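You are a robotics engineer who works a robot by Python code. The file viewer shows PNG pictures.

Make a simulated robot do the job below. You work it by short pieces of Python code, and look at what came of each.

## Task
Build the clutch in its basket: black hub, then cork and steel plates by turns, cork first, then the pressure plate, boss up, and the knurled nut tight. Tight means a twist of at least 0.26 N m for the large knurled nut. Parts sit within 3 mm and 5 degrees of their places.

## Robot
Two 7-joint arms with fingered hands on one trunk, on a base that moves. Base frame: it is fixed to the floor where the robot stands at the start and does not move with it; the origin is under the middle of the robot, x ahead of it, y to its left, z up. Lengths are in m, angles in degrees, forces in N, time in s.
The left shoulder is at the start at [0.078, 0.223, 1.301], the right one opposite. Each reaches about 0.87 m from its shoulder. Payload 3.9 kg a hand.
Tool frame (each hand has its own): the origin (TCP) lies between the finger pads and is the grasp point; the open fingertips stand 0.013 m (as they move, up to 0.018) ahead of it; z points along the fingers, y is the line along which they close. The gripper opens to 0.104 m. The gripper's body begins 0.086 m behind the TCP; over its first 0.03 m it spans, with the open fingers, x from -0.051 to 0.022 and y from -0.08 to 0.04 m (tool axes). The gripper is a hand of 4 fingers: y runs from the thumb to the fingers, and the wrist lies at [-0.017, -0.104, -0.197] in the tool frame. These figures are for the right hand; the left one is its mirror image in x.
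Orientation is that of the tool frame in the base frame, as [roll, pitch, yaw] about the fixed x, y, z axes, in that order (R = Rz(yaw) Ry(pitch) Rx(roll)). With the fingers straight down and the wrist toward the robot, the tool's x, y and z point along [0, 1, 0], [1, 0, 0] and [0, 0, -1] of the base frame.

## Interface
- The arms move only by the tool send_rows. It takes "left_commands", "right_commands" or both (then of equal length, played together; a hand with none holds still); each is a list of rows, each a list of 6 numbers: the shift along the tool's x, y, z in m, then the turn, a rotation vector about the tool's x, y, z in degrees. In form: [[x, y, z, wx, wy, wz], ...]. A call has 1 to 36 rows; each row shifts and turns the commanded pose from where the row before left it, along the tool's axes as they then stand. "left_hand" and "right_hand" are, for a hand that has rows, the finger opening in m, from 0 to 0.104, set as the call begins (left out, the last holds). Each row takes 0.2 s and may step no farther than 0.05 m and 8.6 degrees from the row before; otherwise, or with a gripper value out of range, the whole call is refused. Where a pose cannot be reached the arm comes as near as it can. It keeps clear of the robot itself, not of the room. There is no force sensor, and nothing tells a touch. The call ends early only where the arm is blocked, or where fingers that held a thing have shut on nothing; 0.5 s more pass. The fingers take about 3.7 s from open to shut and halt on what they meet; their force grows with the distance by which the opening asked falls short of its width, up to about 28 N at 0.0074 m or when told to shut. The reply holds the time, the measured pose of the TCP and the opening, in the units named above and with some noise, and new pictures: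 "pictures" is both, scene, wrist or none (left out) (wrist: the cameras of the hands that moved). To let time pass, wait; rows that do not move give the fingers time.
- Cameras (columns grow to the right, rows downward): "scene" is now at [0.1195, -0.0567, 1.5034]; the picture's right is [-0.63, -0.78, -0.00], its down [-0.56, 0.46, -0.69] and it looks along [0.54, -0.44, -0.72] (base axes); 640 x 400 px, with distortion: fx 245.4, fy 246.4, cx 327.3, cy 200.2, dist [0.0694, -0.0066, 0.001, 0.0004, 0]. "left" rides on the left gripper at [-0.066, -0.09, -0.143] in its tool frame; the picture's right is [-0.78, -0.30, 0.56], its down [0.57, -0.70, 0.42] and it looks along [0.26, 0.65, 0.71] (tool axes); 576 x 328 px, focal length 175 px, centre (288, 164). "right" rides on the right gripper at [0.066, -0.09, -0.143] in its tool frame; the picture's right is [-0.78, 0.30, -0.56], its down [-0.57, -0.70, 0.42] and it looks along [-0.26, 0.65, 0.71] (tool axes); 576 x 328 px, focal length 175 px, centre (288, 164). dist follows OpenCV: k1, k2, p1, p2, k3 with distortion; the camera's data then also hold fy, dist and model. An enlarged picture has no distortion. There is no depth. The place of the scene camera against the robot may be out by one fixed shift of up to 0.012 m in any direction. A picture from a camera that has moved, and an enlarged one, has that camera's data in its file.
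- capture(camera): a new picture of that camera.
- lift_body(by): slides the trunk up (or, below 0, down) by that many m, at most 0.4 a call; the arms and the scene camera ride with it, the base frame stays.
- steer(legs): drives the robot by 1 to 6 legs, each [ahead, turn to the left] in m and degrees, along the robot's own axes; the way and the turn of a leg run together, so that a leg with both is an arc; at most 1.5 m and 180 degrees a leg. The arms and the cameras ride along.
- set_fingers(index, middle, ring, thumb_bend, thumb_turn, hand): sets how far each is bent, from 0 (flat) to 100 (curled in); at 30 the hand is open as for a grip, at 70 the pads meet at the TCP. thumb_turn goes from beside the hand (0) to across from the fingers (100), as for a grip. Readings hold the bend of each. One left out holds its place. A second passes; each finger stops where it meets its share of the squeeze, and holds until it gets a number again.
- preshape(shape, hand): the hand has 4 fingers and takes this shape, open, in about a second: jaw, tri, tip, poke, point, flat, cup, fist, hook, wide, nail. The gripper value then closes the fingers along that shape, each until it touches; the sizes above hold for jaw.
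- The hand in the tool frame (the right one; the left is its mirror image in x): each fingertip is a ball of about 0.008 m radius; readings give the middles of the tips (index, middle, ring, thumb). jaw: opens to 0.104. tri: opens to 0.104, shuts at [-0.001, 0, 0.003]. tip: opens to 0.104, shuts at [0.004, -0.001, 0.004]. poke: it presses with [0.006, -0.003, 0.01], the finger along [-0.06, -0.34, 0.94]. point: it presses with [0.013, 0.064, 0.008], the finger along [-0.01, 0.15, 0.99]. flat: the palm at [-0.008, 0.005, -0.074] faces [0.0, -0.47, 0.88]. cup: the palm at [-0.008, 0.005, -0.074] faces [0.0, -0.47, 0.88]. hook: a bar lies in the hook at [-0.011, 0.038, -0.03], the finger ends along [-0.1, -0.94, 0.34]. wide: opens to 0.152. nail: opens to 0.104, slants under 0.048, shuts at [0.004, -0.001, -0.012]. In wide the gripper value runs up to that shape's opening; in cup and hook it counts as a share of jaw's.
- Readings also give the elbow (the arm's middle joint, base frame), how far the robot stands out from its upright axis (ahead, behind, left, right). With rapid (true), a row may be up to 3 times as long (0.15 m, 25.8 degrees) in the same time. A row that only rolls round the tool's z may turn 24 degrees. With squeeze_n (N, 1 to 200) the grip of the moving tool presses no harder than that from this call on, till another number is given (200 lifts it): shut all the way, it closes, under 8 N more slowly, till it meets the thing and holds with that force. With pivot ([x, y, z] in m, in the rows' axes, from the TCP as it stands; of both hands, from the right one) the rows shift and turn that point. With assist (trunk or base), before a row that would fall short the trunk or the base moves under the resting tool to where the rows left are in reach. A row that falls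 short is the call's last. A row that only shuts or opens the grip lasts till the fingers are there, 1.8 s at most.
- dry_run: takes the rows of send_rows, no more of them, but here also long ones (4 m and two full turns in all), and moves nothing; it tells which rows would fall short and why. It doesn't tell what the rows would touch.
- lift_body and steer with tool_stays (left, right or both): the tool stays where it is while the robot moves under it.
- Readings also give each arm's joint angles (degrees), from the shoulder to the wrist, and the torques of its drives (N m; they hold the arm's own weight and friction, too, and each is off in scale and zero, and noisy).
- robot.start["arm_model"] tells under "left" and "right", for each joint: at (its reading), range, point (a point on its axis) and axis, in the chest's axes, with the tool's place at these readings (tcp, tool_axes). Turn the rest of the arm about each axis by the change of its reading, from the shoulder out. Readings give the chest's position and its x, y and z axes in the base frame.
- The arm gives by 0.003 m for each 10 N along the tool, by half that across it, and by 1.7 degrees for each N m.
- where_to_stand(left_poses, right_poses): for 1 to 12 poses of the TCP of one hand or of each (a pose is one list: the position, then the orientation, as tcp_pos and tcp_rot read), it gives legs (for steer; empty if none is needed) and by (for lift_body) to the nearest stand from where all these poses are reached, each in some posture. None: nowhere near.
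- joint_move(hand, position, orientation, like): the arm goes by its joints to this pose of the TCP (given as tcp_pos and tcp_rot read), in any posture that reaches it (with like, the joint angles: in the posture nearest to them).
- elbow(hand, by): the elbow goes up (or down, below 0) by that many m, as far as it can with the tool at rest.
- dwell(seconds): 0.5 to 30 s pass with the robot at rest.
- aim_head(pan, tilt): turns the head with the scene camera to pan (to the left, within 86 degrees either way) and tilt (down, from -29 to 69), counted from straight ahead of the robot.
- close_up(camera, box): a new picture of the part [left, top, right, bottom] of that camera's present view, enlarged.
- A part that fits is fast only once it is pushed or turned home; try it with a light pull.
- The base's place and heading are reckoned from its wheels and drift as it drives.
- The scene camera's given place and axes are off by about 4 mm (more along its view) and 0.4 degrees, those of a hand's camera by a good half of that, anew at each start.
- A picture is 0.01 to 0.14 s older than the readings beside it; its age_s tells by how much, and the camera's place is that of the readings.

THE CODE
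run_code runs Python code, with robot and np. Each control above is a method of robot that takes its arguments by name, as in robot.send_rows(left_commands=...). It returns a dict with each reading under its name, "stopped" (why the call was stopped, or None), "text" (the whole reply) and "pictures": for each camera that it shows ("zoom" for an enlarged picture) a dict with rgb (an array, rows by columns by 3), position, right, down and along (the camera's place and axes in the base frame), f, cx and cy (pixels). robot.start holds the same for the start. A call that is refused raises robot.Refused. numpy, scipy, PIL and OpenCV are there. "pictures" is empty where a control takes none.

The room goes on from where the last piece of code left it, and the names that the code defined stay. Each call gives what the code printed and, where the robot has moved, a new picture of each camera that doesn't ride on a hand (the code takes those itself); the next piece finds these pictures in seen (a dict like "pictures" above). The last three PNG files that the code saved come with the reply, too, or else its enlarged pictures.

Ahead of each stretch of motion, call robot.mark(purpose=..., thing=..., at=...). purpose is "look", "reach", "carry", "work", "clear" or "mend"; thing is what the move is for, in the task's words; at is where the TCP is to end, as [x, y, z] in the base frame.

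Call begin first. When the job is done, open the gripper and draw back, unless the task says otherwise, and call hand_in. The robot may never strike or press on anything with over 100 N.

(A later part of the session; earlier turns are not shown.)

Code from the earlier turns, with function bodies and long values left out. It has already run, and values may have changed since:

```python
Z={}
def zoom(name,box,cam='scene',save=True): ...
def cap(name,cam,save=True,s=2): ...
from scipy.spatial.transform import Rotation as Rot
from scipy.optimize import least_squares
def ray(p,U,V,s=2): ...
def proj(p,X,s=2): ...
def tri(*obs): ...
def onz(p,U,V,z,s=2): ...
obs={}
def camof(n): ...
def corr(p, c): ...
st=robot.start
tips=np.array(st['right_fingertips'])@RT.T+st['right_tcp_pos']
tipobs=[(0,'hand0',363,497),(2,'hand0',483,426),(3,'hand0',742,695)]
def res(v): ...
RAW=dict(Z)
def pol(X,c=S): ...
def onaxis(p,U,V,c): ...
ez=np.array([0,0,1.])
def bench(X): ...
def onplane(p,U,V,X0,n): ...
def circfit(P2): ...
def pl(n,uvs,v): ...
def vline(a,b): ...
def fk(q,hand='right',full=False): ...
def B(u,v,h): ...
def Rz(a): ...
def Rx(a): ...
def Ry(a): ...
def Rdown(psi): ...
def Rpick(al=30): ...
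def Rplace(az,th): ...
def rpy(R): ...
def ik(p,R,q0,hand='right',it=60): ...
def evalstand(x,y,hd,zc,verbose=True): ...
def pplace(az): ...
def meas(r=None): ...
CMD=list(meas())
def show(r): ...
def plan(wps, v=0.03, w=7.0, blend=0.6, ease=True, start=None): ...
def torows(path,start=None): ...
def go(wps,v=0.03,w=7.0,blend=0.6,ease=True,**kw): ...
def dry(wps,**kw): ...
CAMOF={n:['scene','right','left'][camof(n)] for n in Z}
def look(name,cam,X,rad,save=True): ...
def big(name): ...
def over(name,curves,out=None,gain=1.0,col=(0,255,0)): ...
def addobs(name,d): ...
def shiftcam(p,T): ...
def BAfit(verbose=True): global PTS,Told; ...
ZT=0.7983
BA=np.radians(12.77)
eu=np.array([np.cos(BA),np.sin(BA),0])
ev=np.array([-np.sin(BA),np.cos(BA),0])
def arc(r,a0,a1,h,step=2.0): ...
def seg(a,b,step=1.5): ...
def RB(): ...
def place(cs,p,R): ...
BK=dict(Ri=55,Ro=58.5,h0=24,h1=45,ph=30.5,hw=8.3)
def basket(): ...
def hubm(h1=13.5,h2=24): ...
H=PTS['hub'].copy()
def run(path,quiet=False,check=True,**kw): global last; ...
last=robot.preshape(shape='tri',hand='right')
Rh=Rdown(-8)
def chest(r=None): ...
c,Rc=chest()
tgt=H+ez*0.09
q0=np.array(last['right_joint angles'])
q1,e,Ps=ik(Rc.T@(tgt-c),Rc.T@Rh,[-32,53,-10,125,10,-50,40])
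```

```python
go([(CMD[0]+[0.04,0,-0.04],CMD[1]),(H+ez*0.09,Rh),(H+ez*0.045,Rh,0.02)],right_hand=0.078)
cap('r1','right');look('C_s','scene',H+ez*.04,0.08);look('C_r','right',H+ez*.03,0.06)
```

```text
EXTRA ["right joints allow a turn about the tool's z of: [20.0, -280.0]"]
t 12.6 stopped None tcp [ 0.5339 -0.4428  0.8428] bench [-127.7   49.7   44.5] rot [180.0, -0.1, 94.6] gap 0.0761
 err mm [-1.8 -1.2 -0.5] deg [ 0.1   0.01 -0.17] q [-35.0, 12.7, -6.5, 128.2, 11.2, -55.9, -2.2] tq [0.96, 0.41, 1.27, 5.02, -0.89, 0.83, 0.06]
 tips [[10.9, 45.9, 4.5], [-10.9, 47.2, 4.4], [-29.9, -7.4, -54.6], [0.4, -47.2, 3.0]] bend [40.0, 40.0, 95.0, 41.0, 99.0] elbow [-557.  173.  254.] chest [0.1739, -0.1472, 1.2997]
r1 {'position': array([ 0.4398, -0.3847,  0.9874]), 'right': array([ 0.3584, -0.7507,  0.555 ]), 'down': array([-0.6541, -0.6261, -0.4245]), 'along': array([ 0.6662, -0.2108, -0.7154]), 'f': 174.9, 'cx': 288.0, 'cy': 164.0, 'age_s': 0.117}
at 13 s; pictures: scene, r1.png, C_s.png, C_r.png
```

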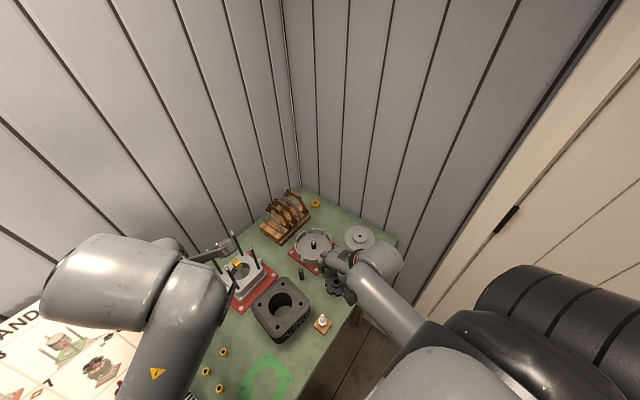

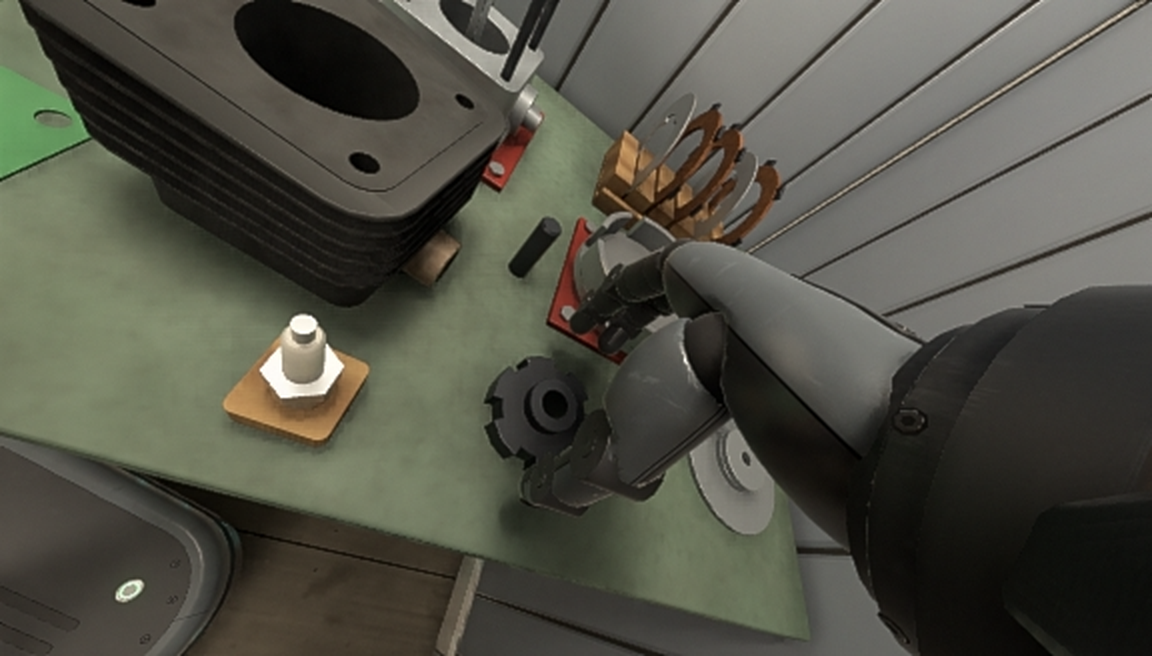

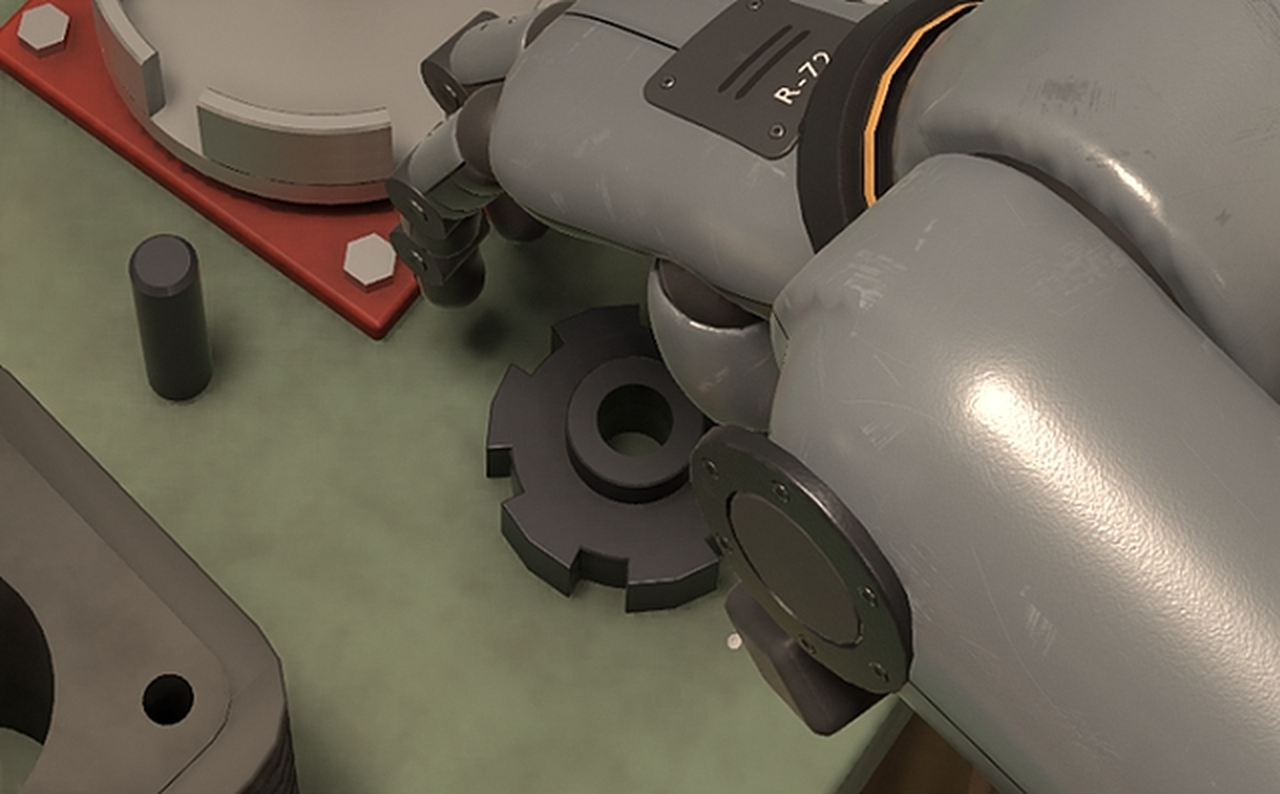

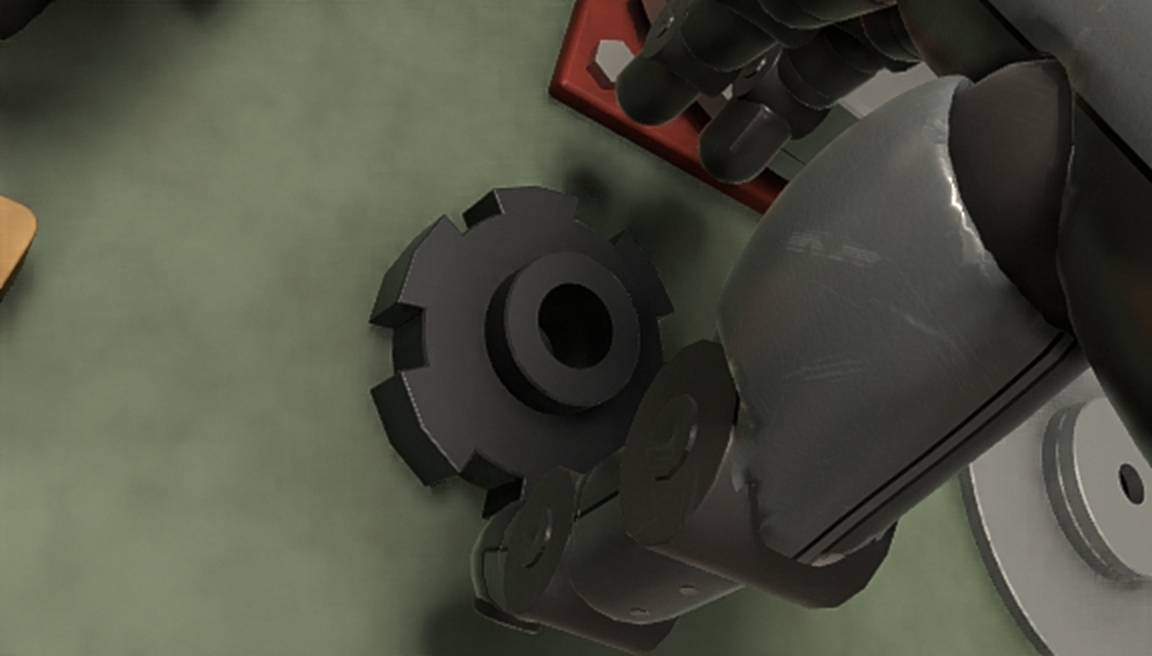

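```python
RAW['r1']=Z['r1'];CAMOF['r1']='right'
addobs('C_r',dict(hub=(575.5,325.5),pp=(1132,484)))
addobs('r1',dict(plug=(304,325),c2=(364,162),c1=(464,101),bolt4=(496,168)))
addobs('C_s',dict(boltF=(370,258),boltL=(43,26),pin=(163,261),hub=(634.5,421.5),c1=(168,699)))
BAfit()
print()
def ball(name,X,r):
    d=X-Z[name]['position'];d/=np.linalg.norm(d);a=np.cross(d,[.3,.5,.8]);a/=np.linalg.norm(a);b=np.cross(d,a);t=np.linspace(0,2*np.pi,30)
    return X+r*(np.outer(np.cos(t),a)+np.outer(np.sin(t),b))
def tipsW(r=None):
    r=r or last;p,R=meas(r);return np.array(r['right_fingertips'])@R.T+p
H2=PTS['hub']-ez*0.024
over('C_r',place(hubm(14.5),H2,RB()@Rz(-8))+[ball('C_r',t,0.008) for t in tipsW()],gain=2)
```

```text
[[-1.11 -8.52 10.61  0.13  0.38  0.2 ]
 [-1.4   0.69 -0.81 -0.2  -0.   -0.13]
 [ 1.88 -1.06 -0.29 -0.24  0.01 -0.07]] T [2.282  2.8131] 0.3554483614371735 rms 16.703017559000404
left [-0.07  0.28  0.2 ] [-0.07 -0.04  0.02]
left [ 0.13 -0.4  -0.22] [ 0.04  0.04 -0.02]
right [0.1  0.11 0.08] [-0.02  0.    0.01]
right [-0.15 -0.22 -0.04] [ 0.02 -0.01 -0.  ]
right [-0.01  0.1  -0.07] [-0.01  0.   -0.01]
scene [ 0.04 -0.02  0.04] [ 0.01  0.01 -0.01]
scene [-0.1  -0.02 -0.02] [-0.   -0.02  0.01]
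stud [ 0.6687 -0.4638  0.8663]; boltF [ 0.6082 -0.4258  0.811 ]; boltR [ 0.6308 -0.5256  0.811 ]; boltL [ 0.7079 -0.4031  0.811 ]; pin [ 0.6189 -0.3786  0.8504]; rackcorner [ 0.7544 -0.3911  0.7989]; redF [ 0.5955 -0.4183  0.8   ]; hub [ 0.5354 -0.4426  0.8234]; pp [ 0.6077 -0.6147  0.8154]; c1 [ 0.6003 -0.3116  0.8836]; c2 [ 0.5294 -0.3187  0.8841]; c3 [ 0.5221 -0.2478  0.8839]; c4 [ 0.5932 -0.2407  0.8838]; g1 [ 0.513  -0.1981  0.7998]; g2 [ 0.4439 -0.2146  0.7998]; g3 [ 0.4271 -0.1453  0.7998]; g4 [ 0.4964 -0.1288  0.7998]; n1 [ 0.5825 -0.1273  0.8224]; n2 [ 0.5723 -0.0834  0.8227]; n3 [ 0.5234 -0.0945  0.8225]; plug [ 0.478  -0.3454  0.8701]; bolt4 [ 0.6782 -0.3173  0.8103]; nut [ 0.8272 -0.5937  0.8157]; tab2far [ 0.8451 -0.4218  0.9136]; tab5top [ 0.8061 -0.5176  0.9127]; rk [ 0.8473 -0.3695  0.8361];
at 13 s; pictures: C_r.png
```

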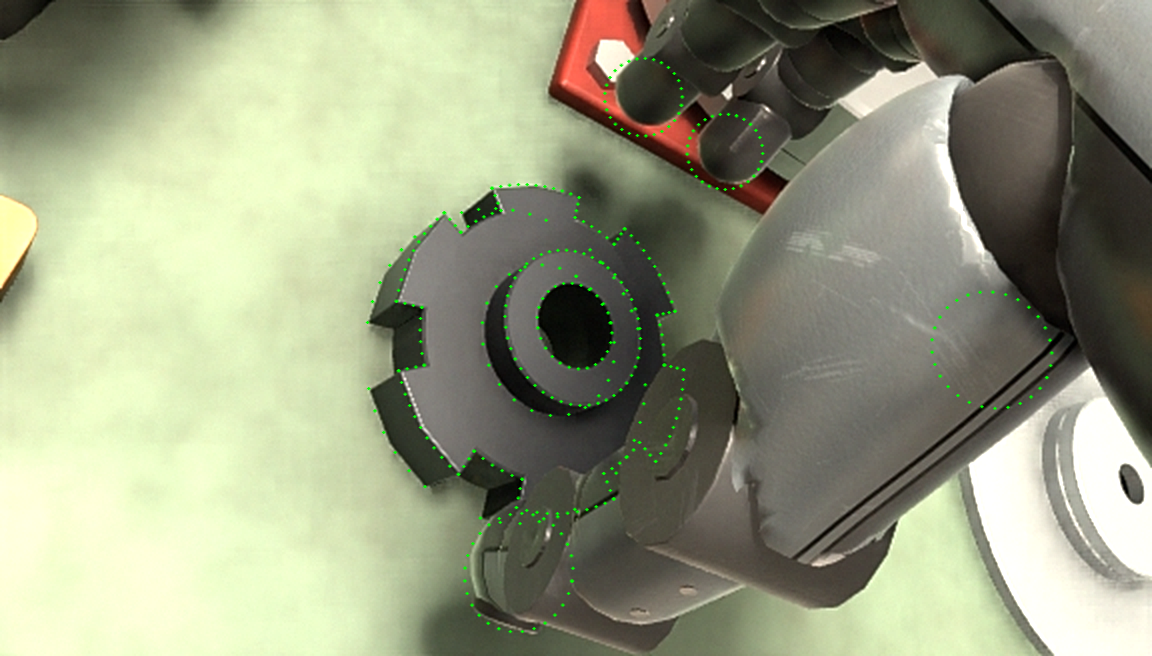

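```python
for k in obs:
    for o in list(obs[k]):
        e=proj(o[0],PTS[k])[0]-o[1:]
        if np.abs(e).max()>2.5: print(k,o,e)
print(tips, tipobs)
```

```text
c1 ('C_s', 168, 699) [-240.1218 -252.8771]
[[ 0.4652 -0.4393  1.1531]
 [ 0.4656 -0.4622  1.1527]
 [ 0.464  -0.486   1.1568]
 [ 0.3455 -0.45    1.1555]] [(0, 'hand0', 363, 497), (2, 'hand0', 483, 426), (3, 'hand0', 742, 695)]
at 13 s; pictures: none, as the robot has not moved
```

```python
obs['c1'].remove(('C_s',168,699));obs['c2'].append(('C_s',168,699))
BAfit(False)
S=PTS['stud'].copy();ZT=S[2]-0.067;H=PTS['hub']-ez*0.024;print(S,H,ZT)
def sync(): CMD[0]=meas()[0]
sync()
go([(H+ez*0.015,Rh)],v=0.015)
run([tuple(CMD)],right_hand=0.05,squeeze_n=15)
look('D_r','right',H+ez*.015,0.045,save=False);over('D_r',place(hubm(14.5),H,RB()@Rz(-8)),gain=2)
```

```text
[[-1.07 -8.21 10.63  0.15  0.37  0.2 ]
 [-1.32  0.67 -0.84 -0.19  0.   -0.13]
 [ 1.79 -1.15 -0.31 -0.24  0.01 -0.07]] T [2.2355 2.7936] 0.3625500539817371 rms 0.5293146473214396
[ 0.6687 -0.4638  0.8663] [ 0.5355 -0.4427  0.7994] 0.7993302735067478
EXTRA ["right joints allow a turn about the tool's z of: [20.0, -280.0]"]
t 13.7 stopped None tcp [ 0.5372 -0.4422  0.8146] bench [-123.5   50.2   15.3] rot [180.0, -0.1, 94.6] gap 0.0761
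 err mm [1.7 0.5 0.2] deg [ 0.1   0.01 -0.17] q [-34.1, 12.0, -7.1, 123.0, 10.8, -51.6, -2.9] tq [1.64, 0.41, 1.21, 5.13, -0.91, 0.85, 0.07]
 tips [[10.9, 45.9, 4.5], [-10.9, 47.2, 4.4], [-29.9, -7.4, -54.6], [0.4, -47.2, 3.0]] bend [40.0, 40.0, 95.0, 41.0, 99.0] elbow [-553.  177.  252.] chest [0.1739, -0.1472, 1.2997]
EXTRA ["right joints allow a turn about the tool's z of: [20.0, -280.0]"]
t 15.0 stopped None tcp [ 0.5373 -0.442   0.8146] bench [-123.4   50.3   15.3] rot [180.0, -0.1, 94.6] gap 0.0537
 err mm [1.8 0.7 0.2] deg [ 0.1   0.01 -0.17] q [-34.1, 12.0, -7.1, 123.0, 10.8, -51.5, -2.9] tq [1.65, 0.69, 1.41, 5.12, -0.98, 0.78, 0.08]
 tips [[10.2, 35.5, 4.3], [-11.2, 36.0, 4.5], [-29.7, -7.6, -59.6], [-0.2, -34.4, 3.1]] bend [48.0, 49.0, 99.0, 50.0, 100.0] elbow [-551.  172.  251.] chest [0.1741, -0.1471, 1.2997]
at 15 s; pictures: scene, D_r.png
```

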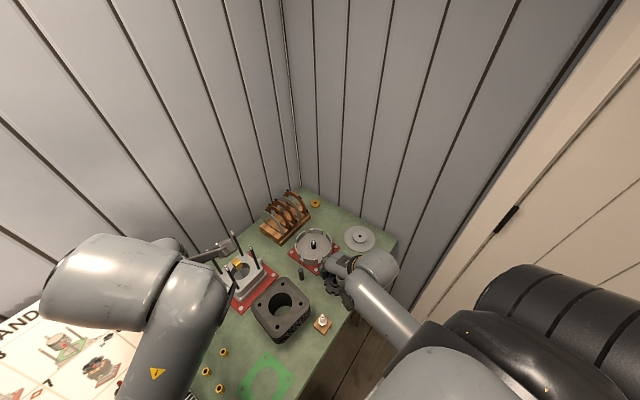

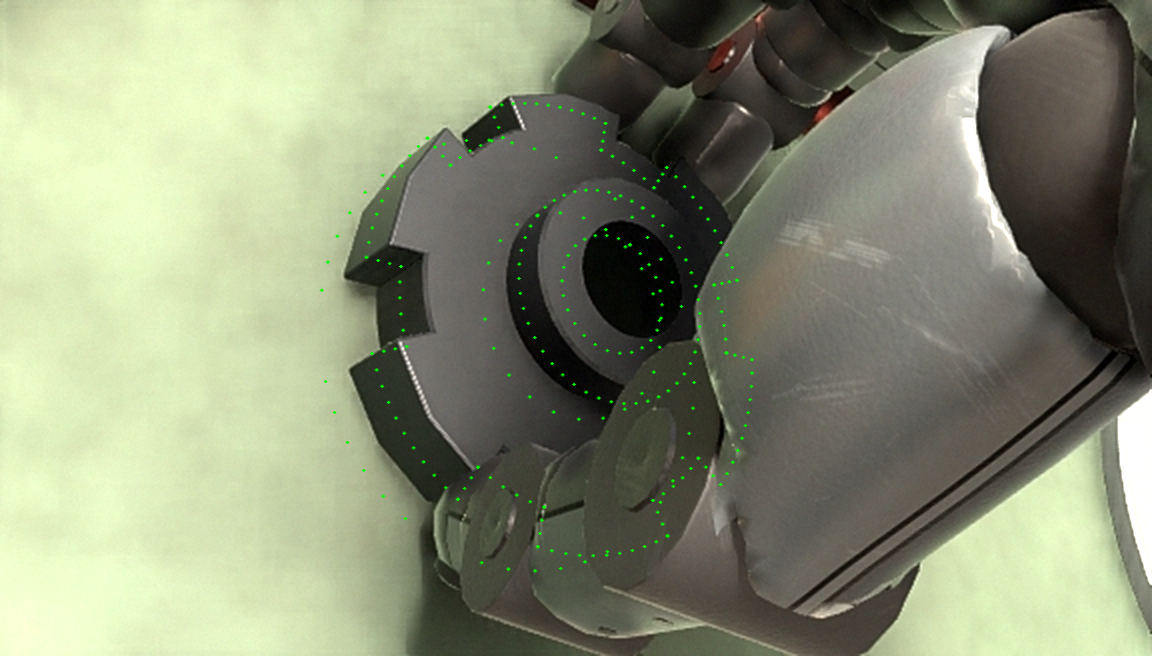

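```python
def P3(r,a,h): return np.array([r*np.cos(np.radians(a)),r*np.sin(np.radians(a)),h])
def fitpose(ob,p0,R0,curve=(),sig=(0.02,20)):
    # ob: (name, model point mm, U,V); curve: (name, model curve mm, [(U,V)...])
    def pose(v): return p0+v[:3],Rot.from_rotvec(v[3:]).as_matrix()@R0
    def res(v):
        p,R=pose(v);r=[]
        for n,m,U,V in ob: r+=list(proj(n,p+R@m/1000)[0]-[U,V])
        for n,c,uvs in curve:
            q=proj(n,p+c@R.T/1000)
            for uv in uvs:
                i=min(np.argmin(np.linalg.norm(q-uv,axis=1)),len(q)-2);t=q[i+1]-q[i];t/=np.linalg.norm(t);d=uv-q[i];r.append(t[0]*d[1]-t[1]*d[0])
        return np.r_[np.array(r)/1.5,v[:3]/sig[0],np.degrees(v[3:])/sig[1]]
    s=least_squares(res,np.zeros(6),x_scale=[.001]*3+[.02]*3,loss='soft_l1')
    print('fit rms px',(1.5*np.sqrt(np.mean(s.fun[:-6]**2))).round(2),'max',(1.5*np.abs(s.fun[:-6]).max()).round(1))
    return pose(s.x)
def desc(p,R): print('bench',bench(p).round(1),'rpy in bench',rpy(RB().T@R).round(1))
n='D_r'
ob=[(n,P3(32.5,a,14.5),*uv) for a,uv in[(11.2,(618,116)),(48.8,(511,97)),(71.2,(446,128)),(108.8,(392,245)),(131.2,(399,343)),(168.8,(473,469)),(-11.2,(680,157))]]
ob+=[(n,P3(27.5,a,14.5),*uv) for a,uv in[(48.8,(524,128)),(71.2,(471,155)),(108.8,(423,254)),(131.2,(433,333)),(168.8,(506,447))]]
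ob+=[(n,P3(32.5,a,0),*uv) for a,uv in[(108.8,(344,277)),(131.2,(350,372)),(48.8,(462,137))]]+[(n,P3(0,0,24),632,279)]
ph,Rhub=fitpose(ob,H,RB()@Rz(-8));desc(ph,Rhub)
def inhand(p,R):
    tp,tR=meas();return tR.T@(p-tp),tR.T@R
def toolfor(G,p,R):
    tR=R@G[1].T;return p-tR@G[0],tR
G=inhand(ph,Rhub);print(G[0])
tp,tR=toolfor(G,B(0,0,74),RB())
robot.mark(purpose='carry',thing='black hub',at=list(toolfor(G,B(0,0,24),RB())[0]))
go([(CMD[0]+ez*0.06,CMD[1]),(B(-80,30,105),tR),(tp+ez*0.015,tR),(tp,tR,0.015)])
look('E_r','right',B(0,0,75),0.06,save=False);over('E_r',place(hubm(14.5),B(0,0,74),RB()),gain=1.6)
look('E_s','scene',B(0,0,65),0.06);look('E_l','left',B(0,0,65),0.06)
```

```text
fit rms px 3.31 max 11.4
bench [-121.9   47.4   -0.3] rpy in bench [ 0.1  0.5 -7.6]
[-0.0028  0.0019  0.0156]
EXTRA ["right joints allow a turn about the tool's z of: [80.0, -210.0]"]
t 18.0 stopped None tcp [ 0.6682 -0.461   0.8889] bench [ 0.1  2.9 89.6] rot [179.3, 0.1, 102.0] gap 0.0531
 err mm [2.1 0.6 0. ] deg [-0.09 -0.18 -0.23] q [-8.7, 21.8, -2.4, 115.2, 24.3, -66.6, -3.7] tq [8.13, 2.43, 3.13, 5.95, -1.01, 1.15, 0.13]
 tips [[10.2, 35.5, 4.3], [-11.5, 35.3, 3.1], [-29.5, -5.1, -63.8], [-0.2, -34.4, 3.1]] bend [48.0, 49.0, 100.0, 51.0, 100.0] elbow [-437.   86.  229.] chest [0.1744, -0.1475, 1.2991]
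at 18 s; pictures: scene, E_r.png, E_s.png, E_l.png
```

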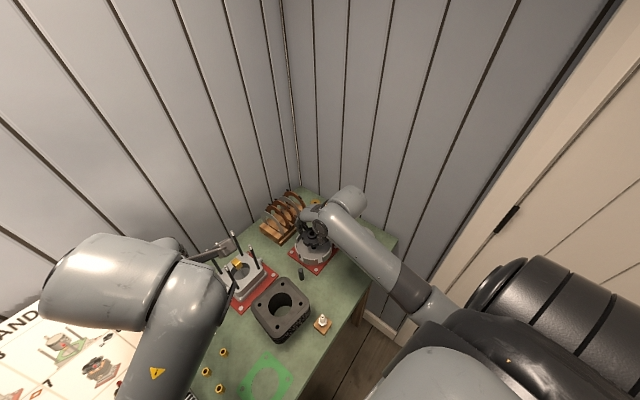

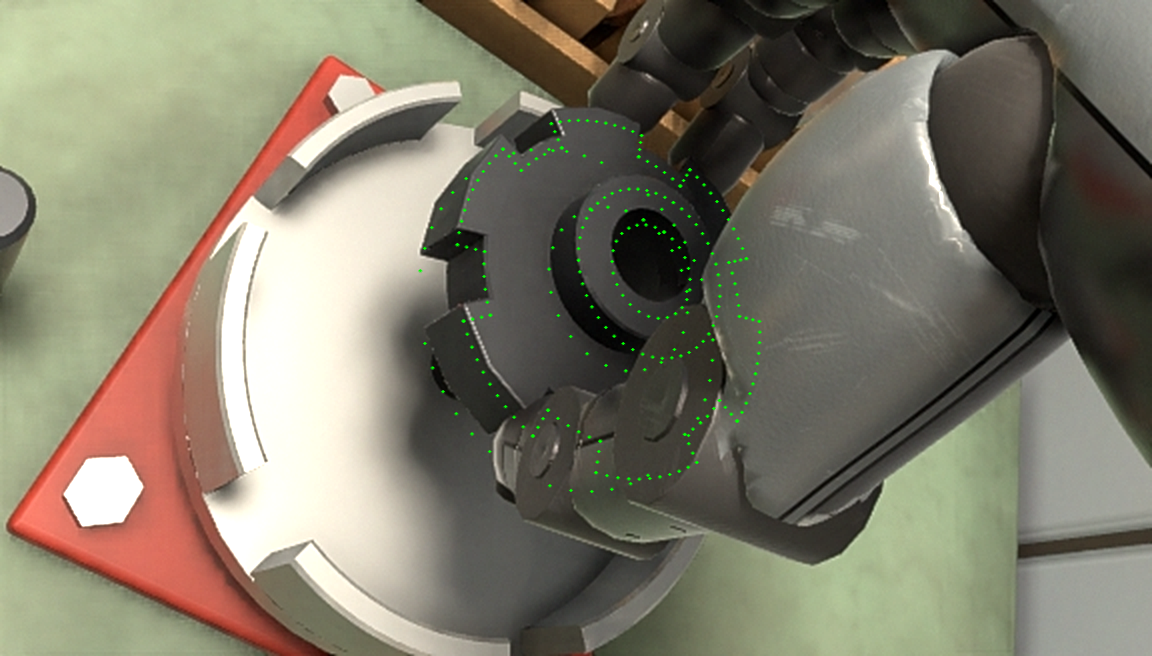

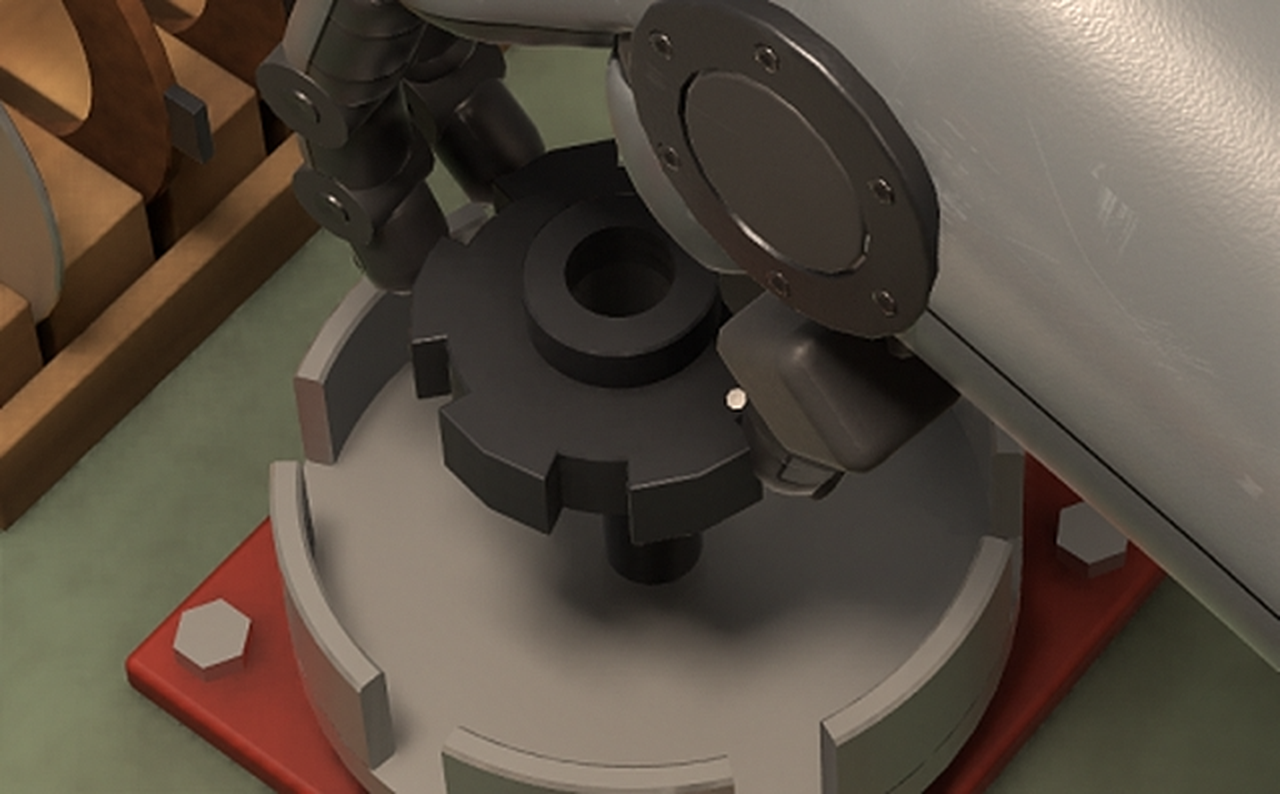

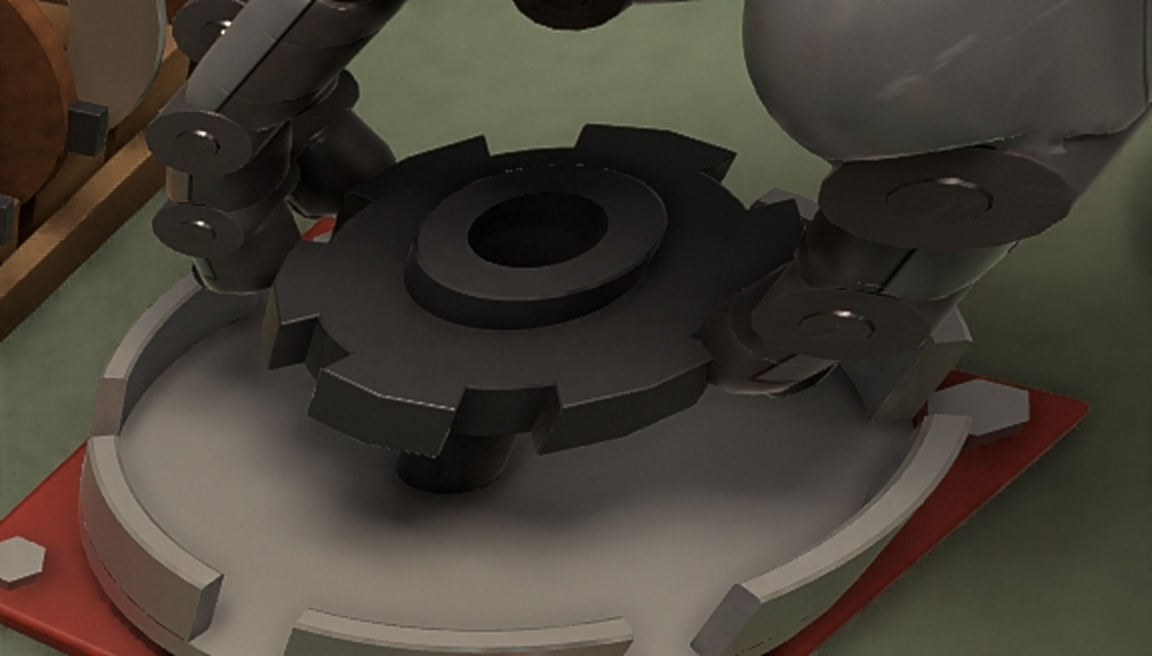

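```python
for n,k,uv in[('E_r','boltF',(103,490)),('E_s','boltL',(212,634)),('E_l','boltL',(12,559))]: print(n,proj(n,PTS[k])[0]-uv, (onz(n,*uv,PTS[k][2])-PTS[k])*1000)
def hubobs(n,top=(),inn=(),bot=(),c=None):
    return [(n,P3(32.5,a,14.5),*uv) for a,uv in top]+[(n,P3(27.5,a,14.5),*uv) for a,uv in inn]+[(n,P3(32.5,a,0),*uv) for a,uv in bot]+([(n,P3(0,0,24),*c)] if c else [])
o_s=hubobs('E_s',[(11.2,(442,236)),(48.8,(412,340)),(71.2,(440,412)),(108.8,(544,481)),(131.2,(629,489)),(168.8,(752,446)),(-48.8,(616,139))],[(48.8,(446,337)),(108.8,(557,454)),(131.2,(627,461))],[(48.8,(418,399)),(108.8,(548,535)),(131.2,(634,545)),(71.2,(446,466))],(620,271.5))
o_l=hubobs('E_l',[(11.2,(298,241)),(48.8,(279,323)),(71.2,(323,370)),(108.8,(456,406)),(131.2,(559,406)),(168.8,(713,357)),(-48.8,(485,134)),(-71.2,(585,123)),(-108.8,(736,153))],[(48.8,(319,317)),(108.8,(468,387)),(131.2,(556,385))],[(48.8,(266,369)),(71.2,(308,417)),(108.8,(439,456)),(131.2,(540,455))],(538,229.5))
o_r=hubobs('E_r',[(48.8,(555,110)),(71.2,(503,135)),(108.8,(459,228)),(131.2,(466,306))],[(48.8,(565,135)),(108.8,(485,235)),(131.2,(492,298))],[(108.8,(420,253)),(131.2,(425,330))],(651,255))
for o in(o_s,o_l,o_r,o_s+o_l+o_r):
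    ph,Rhub=fitpose(o,B(0,0,74),RB());desc(ph,Rhub)
G=inhand(ph,Rhub);print(G[0])
```

```text
E_r [1.6728 3.5297] [0.2574 0.6649 0.    ]
E_s [-2.927  -1.0553] [-0.4933 -0.2379  0.    ]
E_l [-1.6301  7.0239] [ 1.32   -1.4972  0.    ]
fit rms px 2.24 max 7.7
bench [ 3.4 -1.  69.8] rpy in bench [-0.5 -0.2 -0.2]
fit rms px 3.13 max 13.6
bench [ 3.6 -3.3 70.3] rpy in bench [-0.5 -0.5  0.1]
fit rms px 1.38 max 2.4
bench [ 1.6  1.5 75.1] rpy in bench [ 0.5  0.4 -0.3]
fit rms px 4.3 max 19.0
bench [ 1.6  1.2 75.1] rpy in bench [-0.1  0.1 -0.1]
[-0.0017  0.0013  0.0145]
at 18 s; pictures: none, as the robot has not moved
```

```python
CMD[:]=meas()
tp,tR=toolfor(G,B(0,0,68),RB())
go([(tp,tR,0.008),(tp-ez*0.015,tR,0.008),(tp-ez*0.0435,tR,0.005)])
look('F_r','right',B(0,0,40),0.06,save=False);over('F_r',place(hubm(14.5),B(0,0,24.5),RB())+basket(),gain=1.3)
look('F_s','scene',B(0,0,40),0.06,save=False);over('F_s',place(hubm(14.5),B(0,0,24.5),RB()),gain=1.3)
```

```text
EXTRA ["right joints allow a turn about the tool's z of: [60.0, -200.0]"]
t 20.4 stopped None tcp [ 0.6665 -0.4623  0.8435] bench [-1.8  2.  44.2] rot [178.5, -0.1, 102.4] gap 0.0528
 err mm [-0.4  0.2  5.2] deg [ 0.23 -0.69  0.35] q [-9.8, 20.7, -3.8, 108.8, 24.2, -58.7, -6.7] tq [4.46, 1.54, 0.7, 3.55, -0.09, -0.21, 0.11]
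 tips [[10.2, 35.5, 4.3], [-10.5, 36.0, 4.1], [-29.5, -5.1, -63.8], [-0.9, -33.7, 2.9]] bend [48.0, 48.0, 100.0, 50.0, 100.0] elbow [-441.   92.  230.] chest [0.1717, -0.1473, 1.2988]
at 20 s; pictures: scene, F_r.png, F_s.png
```

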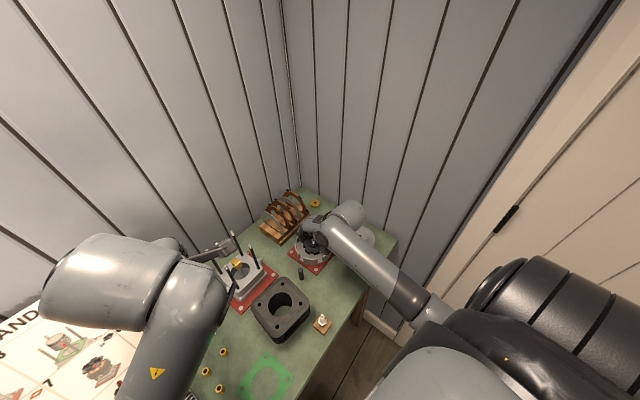

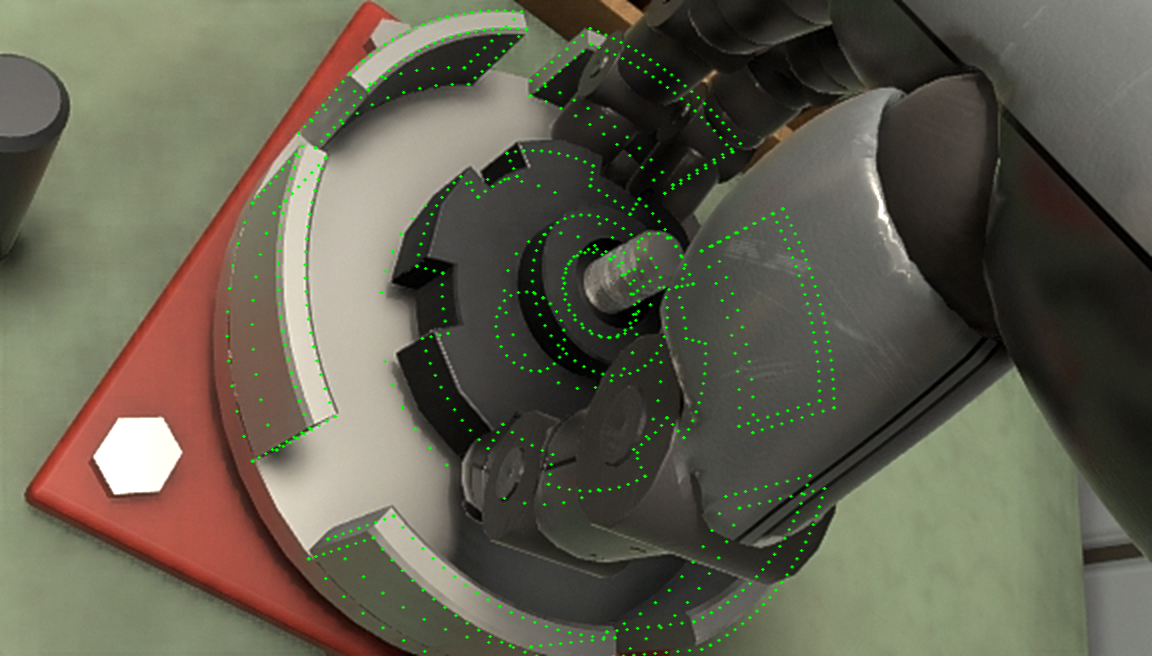

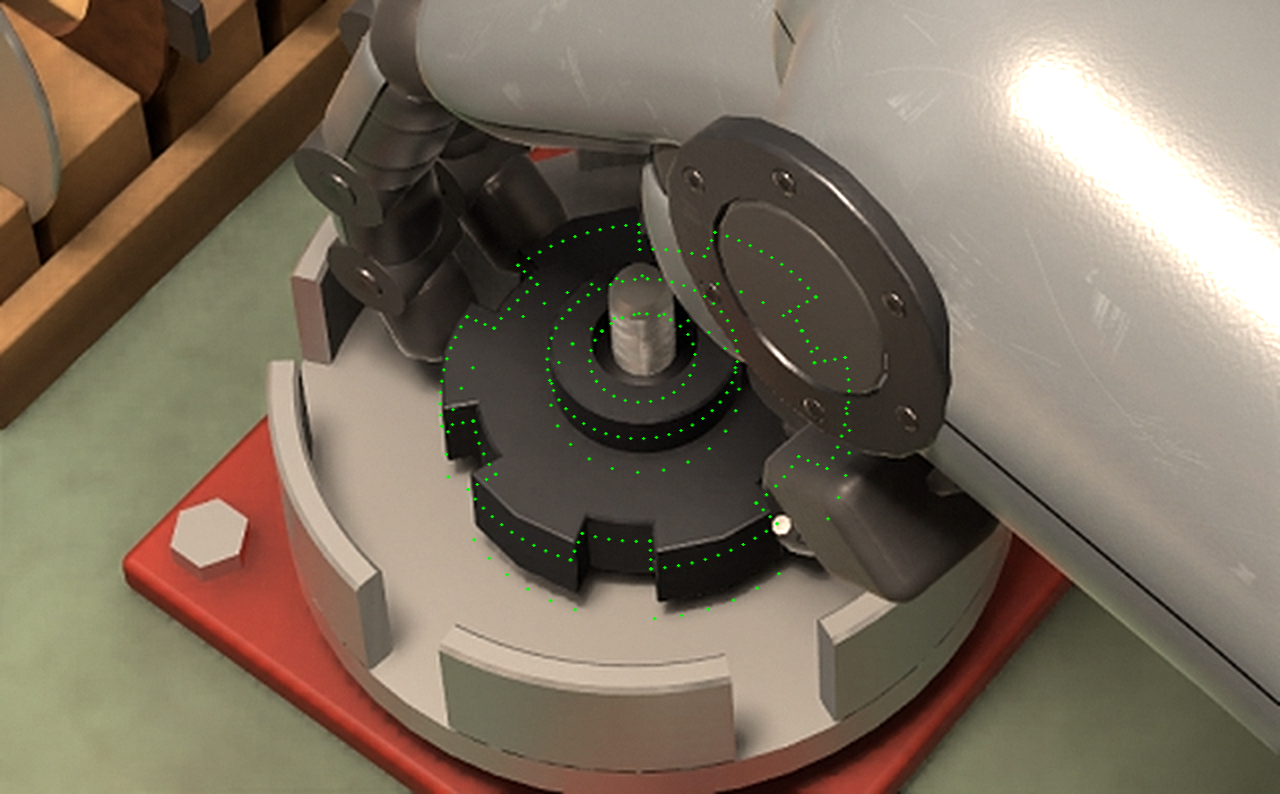

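```python
def gravfeat(q):
    pos,Rt,Ps,As=fk(q,'right',True)
    pts=[(2,(Ps[2]+Ps[3])/2),(3,(Ps[3]+Ps[5])/2),(4,Ps[5]),(6,Ps[5]+Rt@np.array([0,0.06,0.08]))]
    return np.array([[ (As[j]@np.cross(p-Ps[j],[0,0,9.81]) if j<=k else 0) for k,p in pts] for j in range(7)])
FREE=[(st['right_joint angles'],st['right_joint torques']),([11.1,-12.1,36.6,143.6,2.0,-112.5,-28.8],[7.2,1.8,-1.9,3.22,-.2,.66,.06]),([-34.1,12.0,-7.1,123.0,10.8,-51.6,-2.9],[1.64,.41,1.21,5.13,-.91,.85,.07])]
from scipy.optimize import nnls
def fitgrav():
    global MG
    A=np.vstack([gravfeat(q) for q,t in FREE]);b=np.concatenate([t for q,t in FREE]);MG=nnls(A,b)[0];print(MG,np.std(A@MG-b))
fitgrav()
def wrench(q,tq,q0=None,tq0=None):
    d=np.array(tq)-gravfeat(q)@MG
    if q0 is not None: d-=np.array(tq0)-gravfeat(q0)@MG
    pos,Rt,Ps,As=fk(q,'right',True);J=np.r_[np.cross(As,pos-Ps).T,As.T];W=np.diag([1,1,1,2,5,5,10.])
    w=np.linalg.lstsq(W@J.T,-W@d,rcond=None)[0];M=RB().T@chest()[1];return M@w[:3],M@w[3:]
print(wrench([-8.7,21.8,-2.4,115.2,24.3,-66.6,-3.7],[8.13,2.43,3.13,5.95,-1.01,1.15,0.13]))
print(wrench(last['right_joint angles'],last['right_joint torques']))
look('F_l','left',B(10,0,50),0.06,save=False);over('F_l',[ball('F_l',t,0.008) for t in tipsW()],gain=1.8)
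```

```text
[2.5542 0.     0.     1.6048] 0.6858614585843059
(array([-8.1758,  1.4645, -0.8241]), array([-0.1369, -1.4953, -0.0021]))
(array([-5.467 , -0.6352,  5.139 ]), array([-0.473 , -1.6064, -0.2721]))
at 20 s; pictures: F_l.png
```

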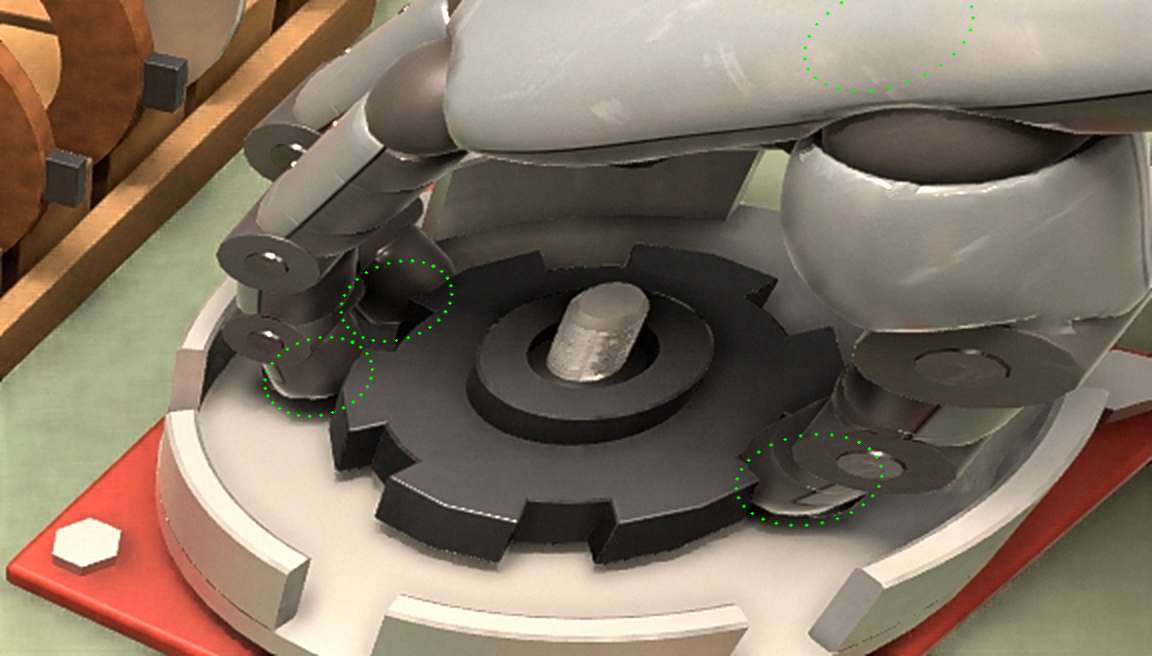

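```python
robot.mark(purpose='clear',thing='black hub',at=list(CMD[0]+ez*0.06))
run([tuple(CMD)],right_hand=0.066)
look('F_r','right',B(0,0,40),0.05,save=False);over('F_r',place(hubm(14.5),B(0,0,24),RB()),gain=1.5)
look('F_s','scene',B(0,0,40),0.05,save=False);over('F_s',place(hubm(14.5),B(0,0,24),RB()),gain=1.5)
```

```text
EXTRA ["right joints allow a turn about the tool's z of: [60.0, -200.0]"]
t 21.9 stopped None tcp [ 0.6644 -0.4636  0.8419] bench [-4.2  1.2 42.6] rot [178.6, 0.1, 102.2] gap 0.0637
 err mm [-2.5 -1.1  3.6] deg [ 0.01 -0.64  0.15] q [-10.2, 20.5, -3.8, 108.9, 23.9, -58.5, -6.6] tq [7.79, 1.89, 0.52, 3.74, 0.0, 0.83, 0.09]
 tips [[11.3, 41.2, 4.2], [-10.6, 38.5, 2.9], [-30.3, -6.5, -55.4], [0.0, -41.1, 2.7]] bend [44.0, 46.0, 96.0, 46.0, 100.0] elbow [-442.   96.  228.] chest [0.17, -0.149, 1.2994]
at 22 s; pictures: scene, F_r.png, F_s.png
```

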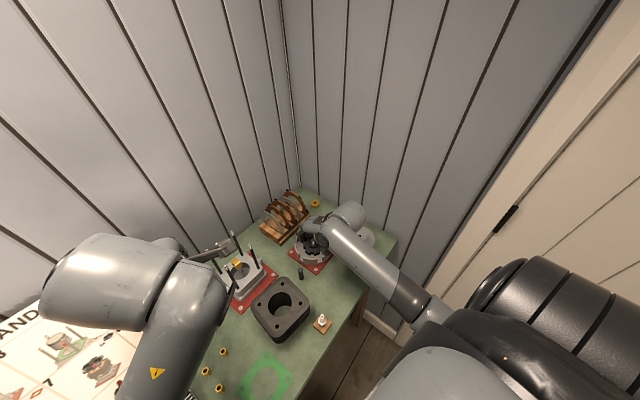

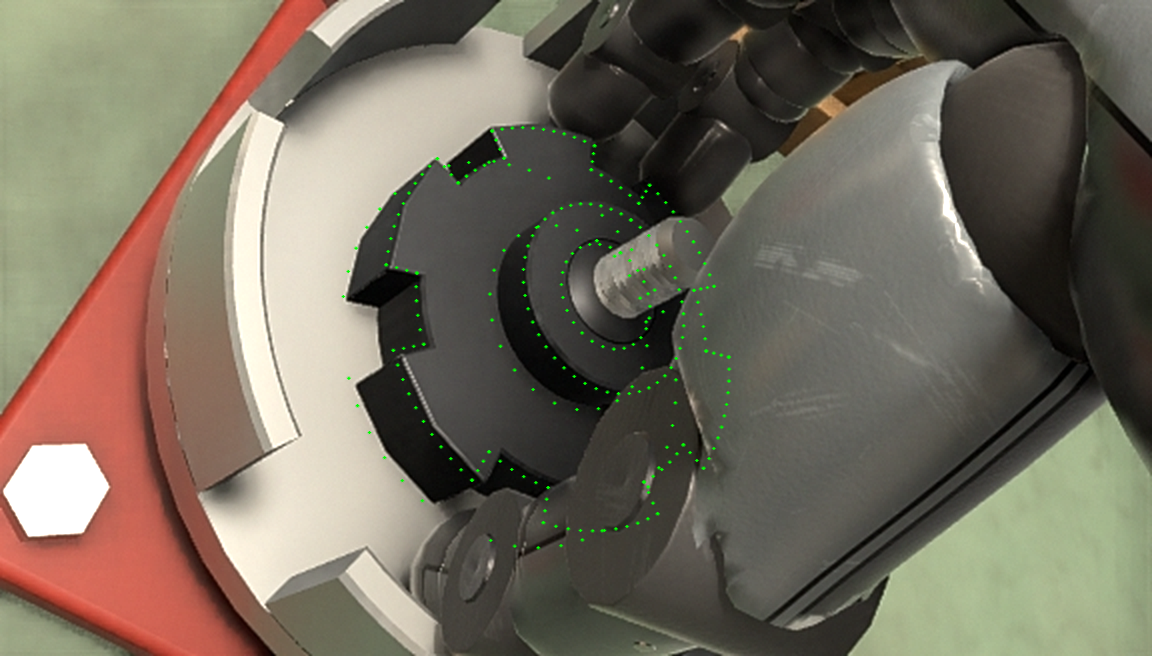

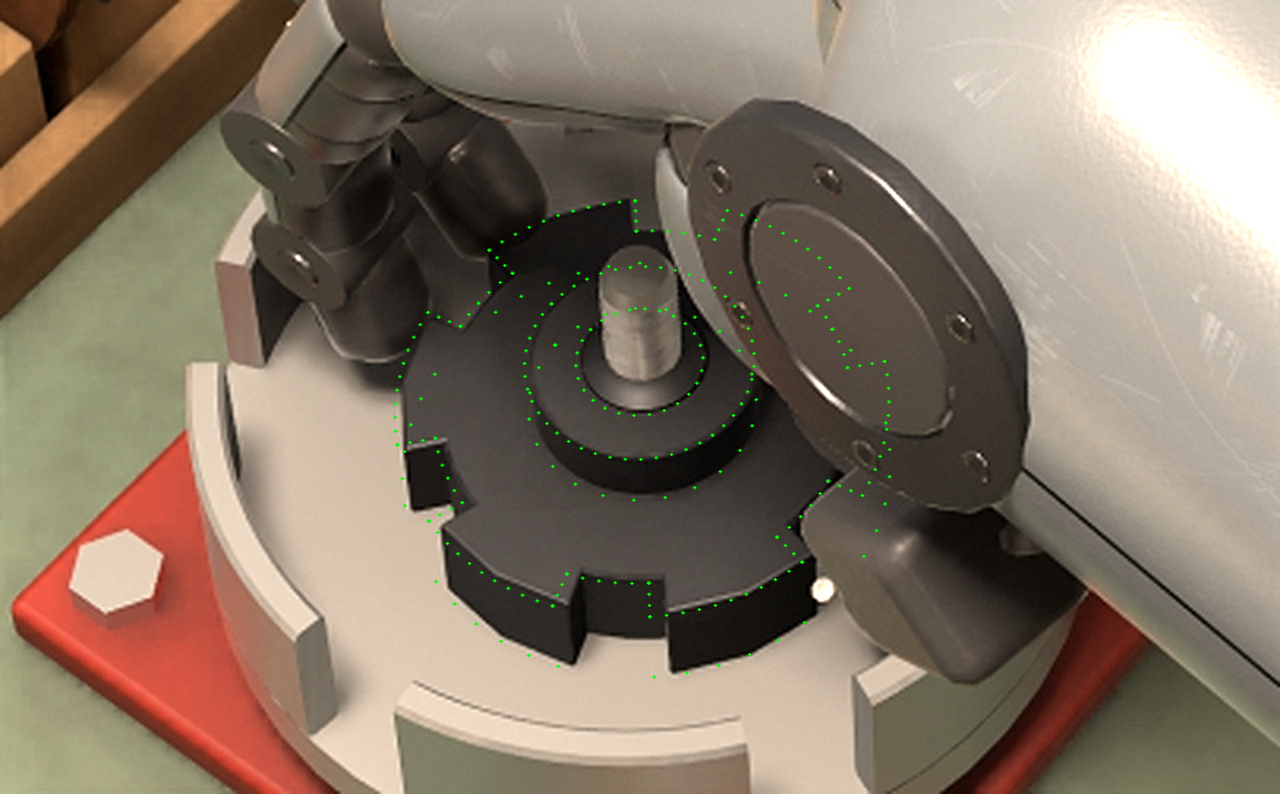

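```python
RK=np.mean([bench(PTS['tab2far'])[0]-30,bench(PTS['tab5top'])[0]+30]);print(bench(PTS['tab2far']),bench(PTS['tab5top']),RK)
Rp=Rpick(30)
def gpt(v,hc,r): return B(RK,v,hc)-Rp[:,2]*r/1000
up=CMD[0]+ez*0.06
robot.mark(purpose='reach',thing='cork plate',at=list(gpt(-83,62,49)))
go([(CMD[0]+ez*0.02,CMD[1],0.012),(up,CMD[1]),(B(20,-30,165),Rot.from_rotvec(0.5*Rot.from_matrix(Rp@CMD[1].T).as_rotvec()).as_matrix()@CMD[1]),(gpt(-83,62,130),Rp)],w=8)
FREE.append((last['right_joint angles'],last['right_joint torques']))
last=robot.preshape(shape='tip',hand='right');show(last)
```

```text
[181.3718   1.9286 114.3606] [122.2212 -82.8627 113.4328] 151.79648346885102
EXTRA ["right joints allow a turn about the tool's z of: [140.0, -360.0]"]
t 26.4 stopped None tcp [ 0.7725 -0.5258  0.9744] bench [ 87.5 -83.4 175.1] rot [-179.8, -29.7, 13.2] gap 0.0663
 err mm [ 0.8 -0.2  0.5] deg [0.1  0.33 0.53] q [8.0, 13.9, -3.1, 101.5, -19.9, -77.8, 93.0] tq [11.9, 2.91, 1.8, 4.79, -1.31, 0.67, 0.01]
 tips [[10.2, 40.2, 3.3], [-11.3, 41.0, 3.9], [-29.2, -7.4, -53.8], [0.3, -41.9, 2.9]] bend [45.0, 45.0, 95.0, 44.0, 99.0] elbow [-340.  107.  226.] chest [0.1727, -0.1483, 1.2993]
t 27.3 stopped None tcp [ 0.7726 -0.5258  0.9747] bench [ 87.6 -83.4 175.4] rot [-179.8, -29.7, 13.2] gap 0.0954
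 err mm [ 0.9 -0.2  0.8] deg [0.1  0.33 0.53] q [8.0, 13.9, -3.1, 101.5, -19.9, -77.8, 93.0] tq [11.41, 2.4, 1.54, 4.84, -1.32, 0.64, 0.04]
 tips [[12.0, 55.8, 3.8], [-10.8, -4.7, -41.1], [-29.2, -7.4, -53.8], [-0.1, -60.2, 0.5]] bend [32.0, 90.0, 95.0, 35.0, 97.0] elbow [-340.  107.  226.] chest [0.1727, -0.1483, 1.2993]
at 28 s; pictures: scene
```

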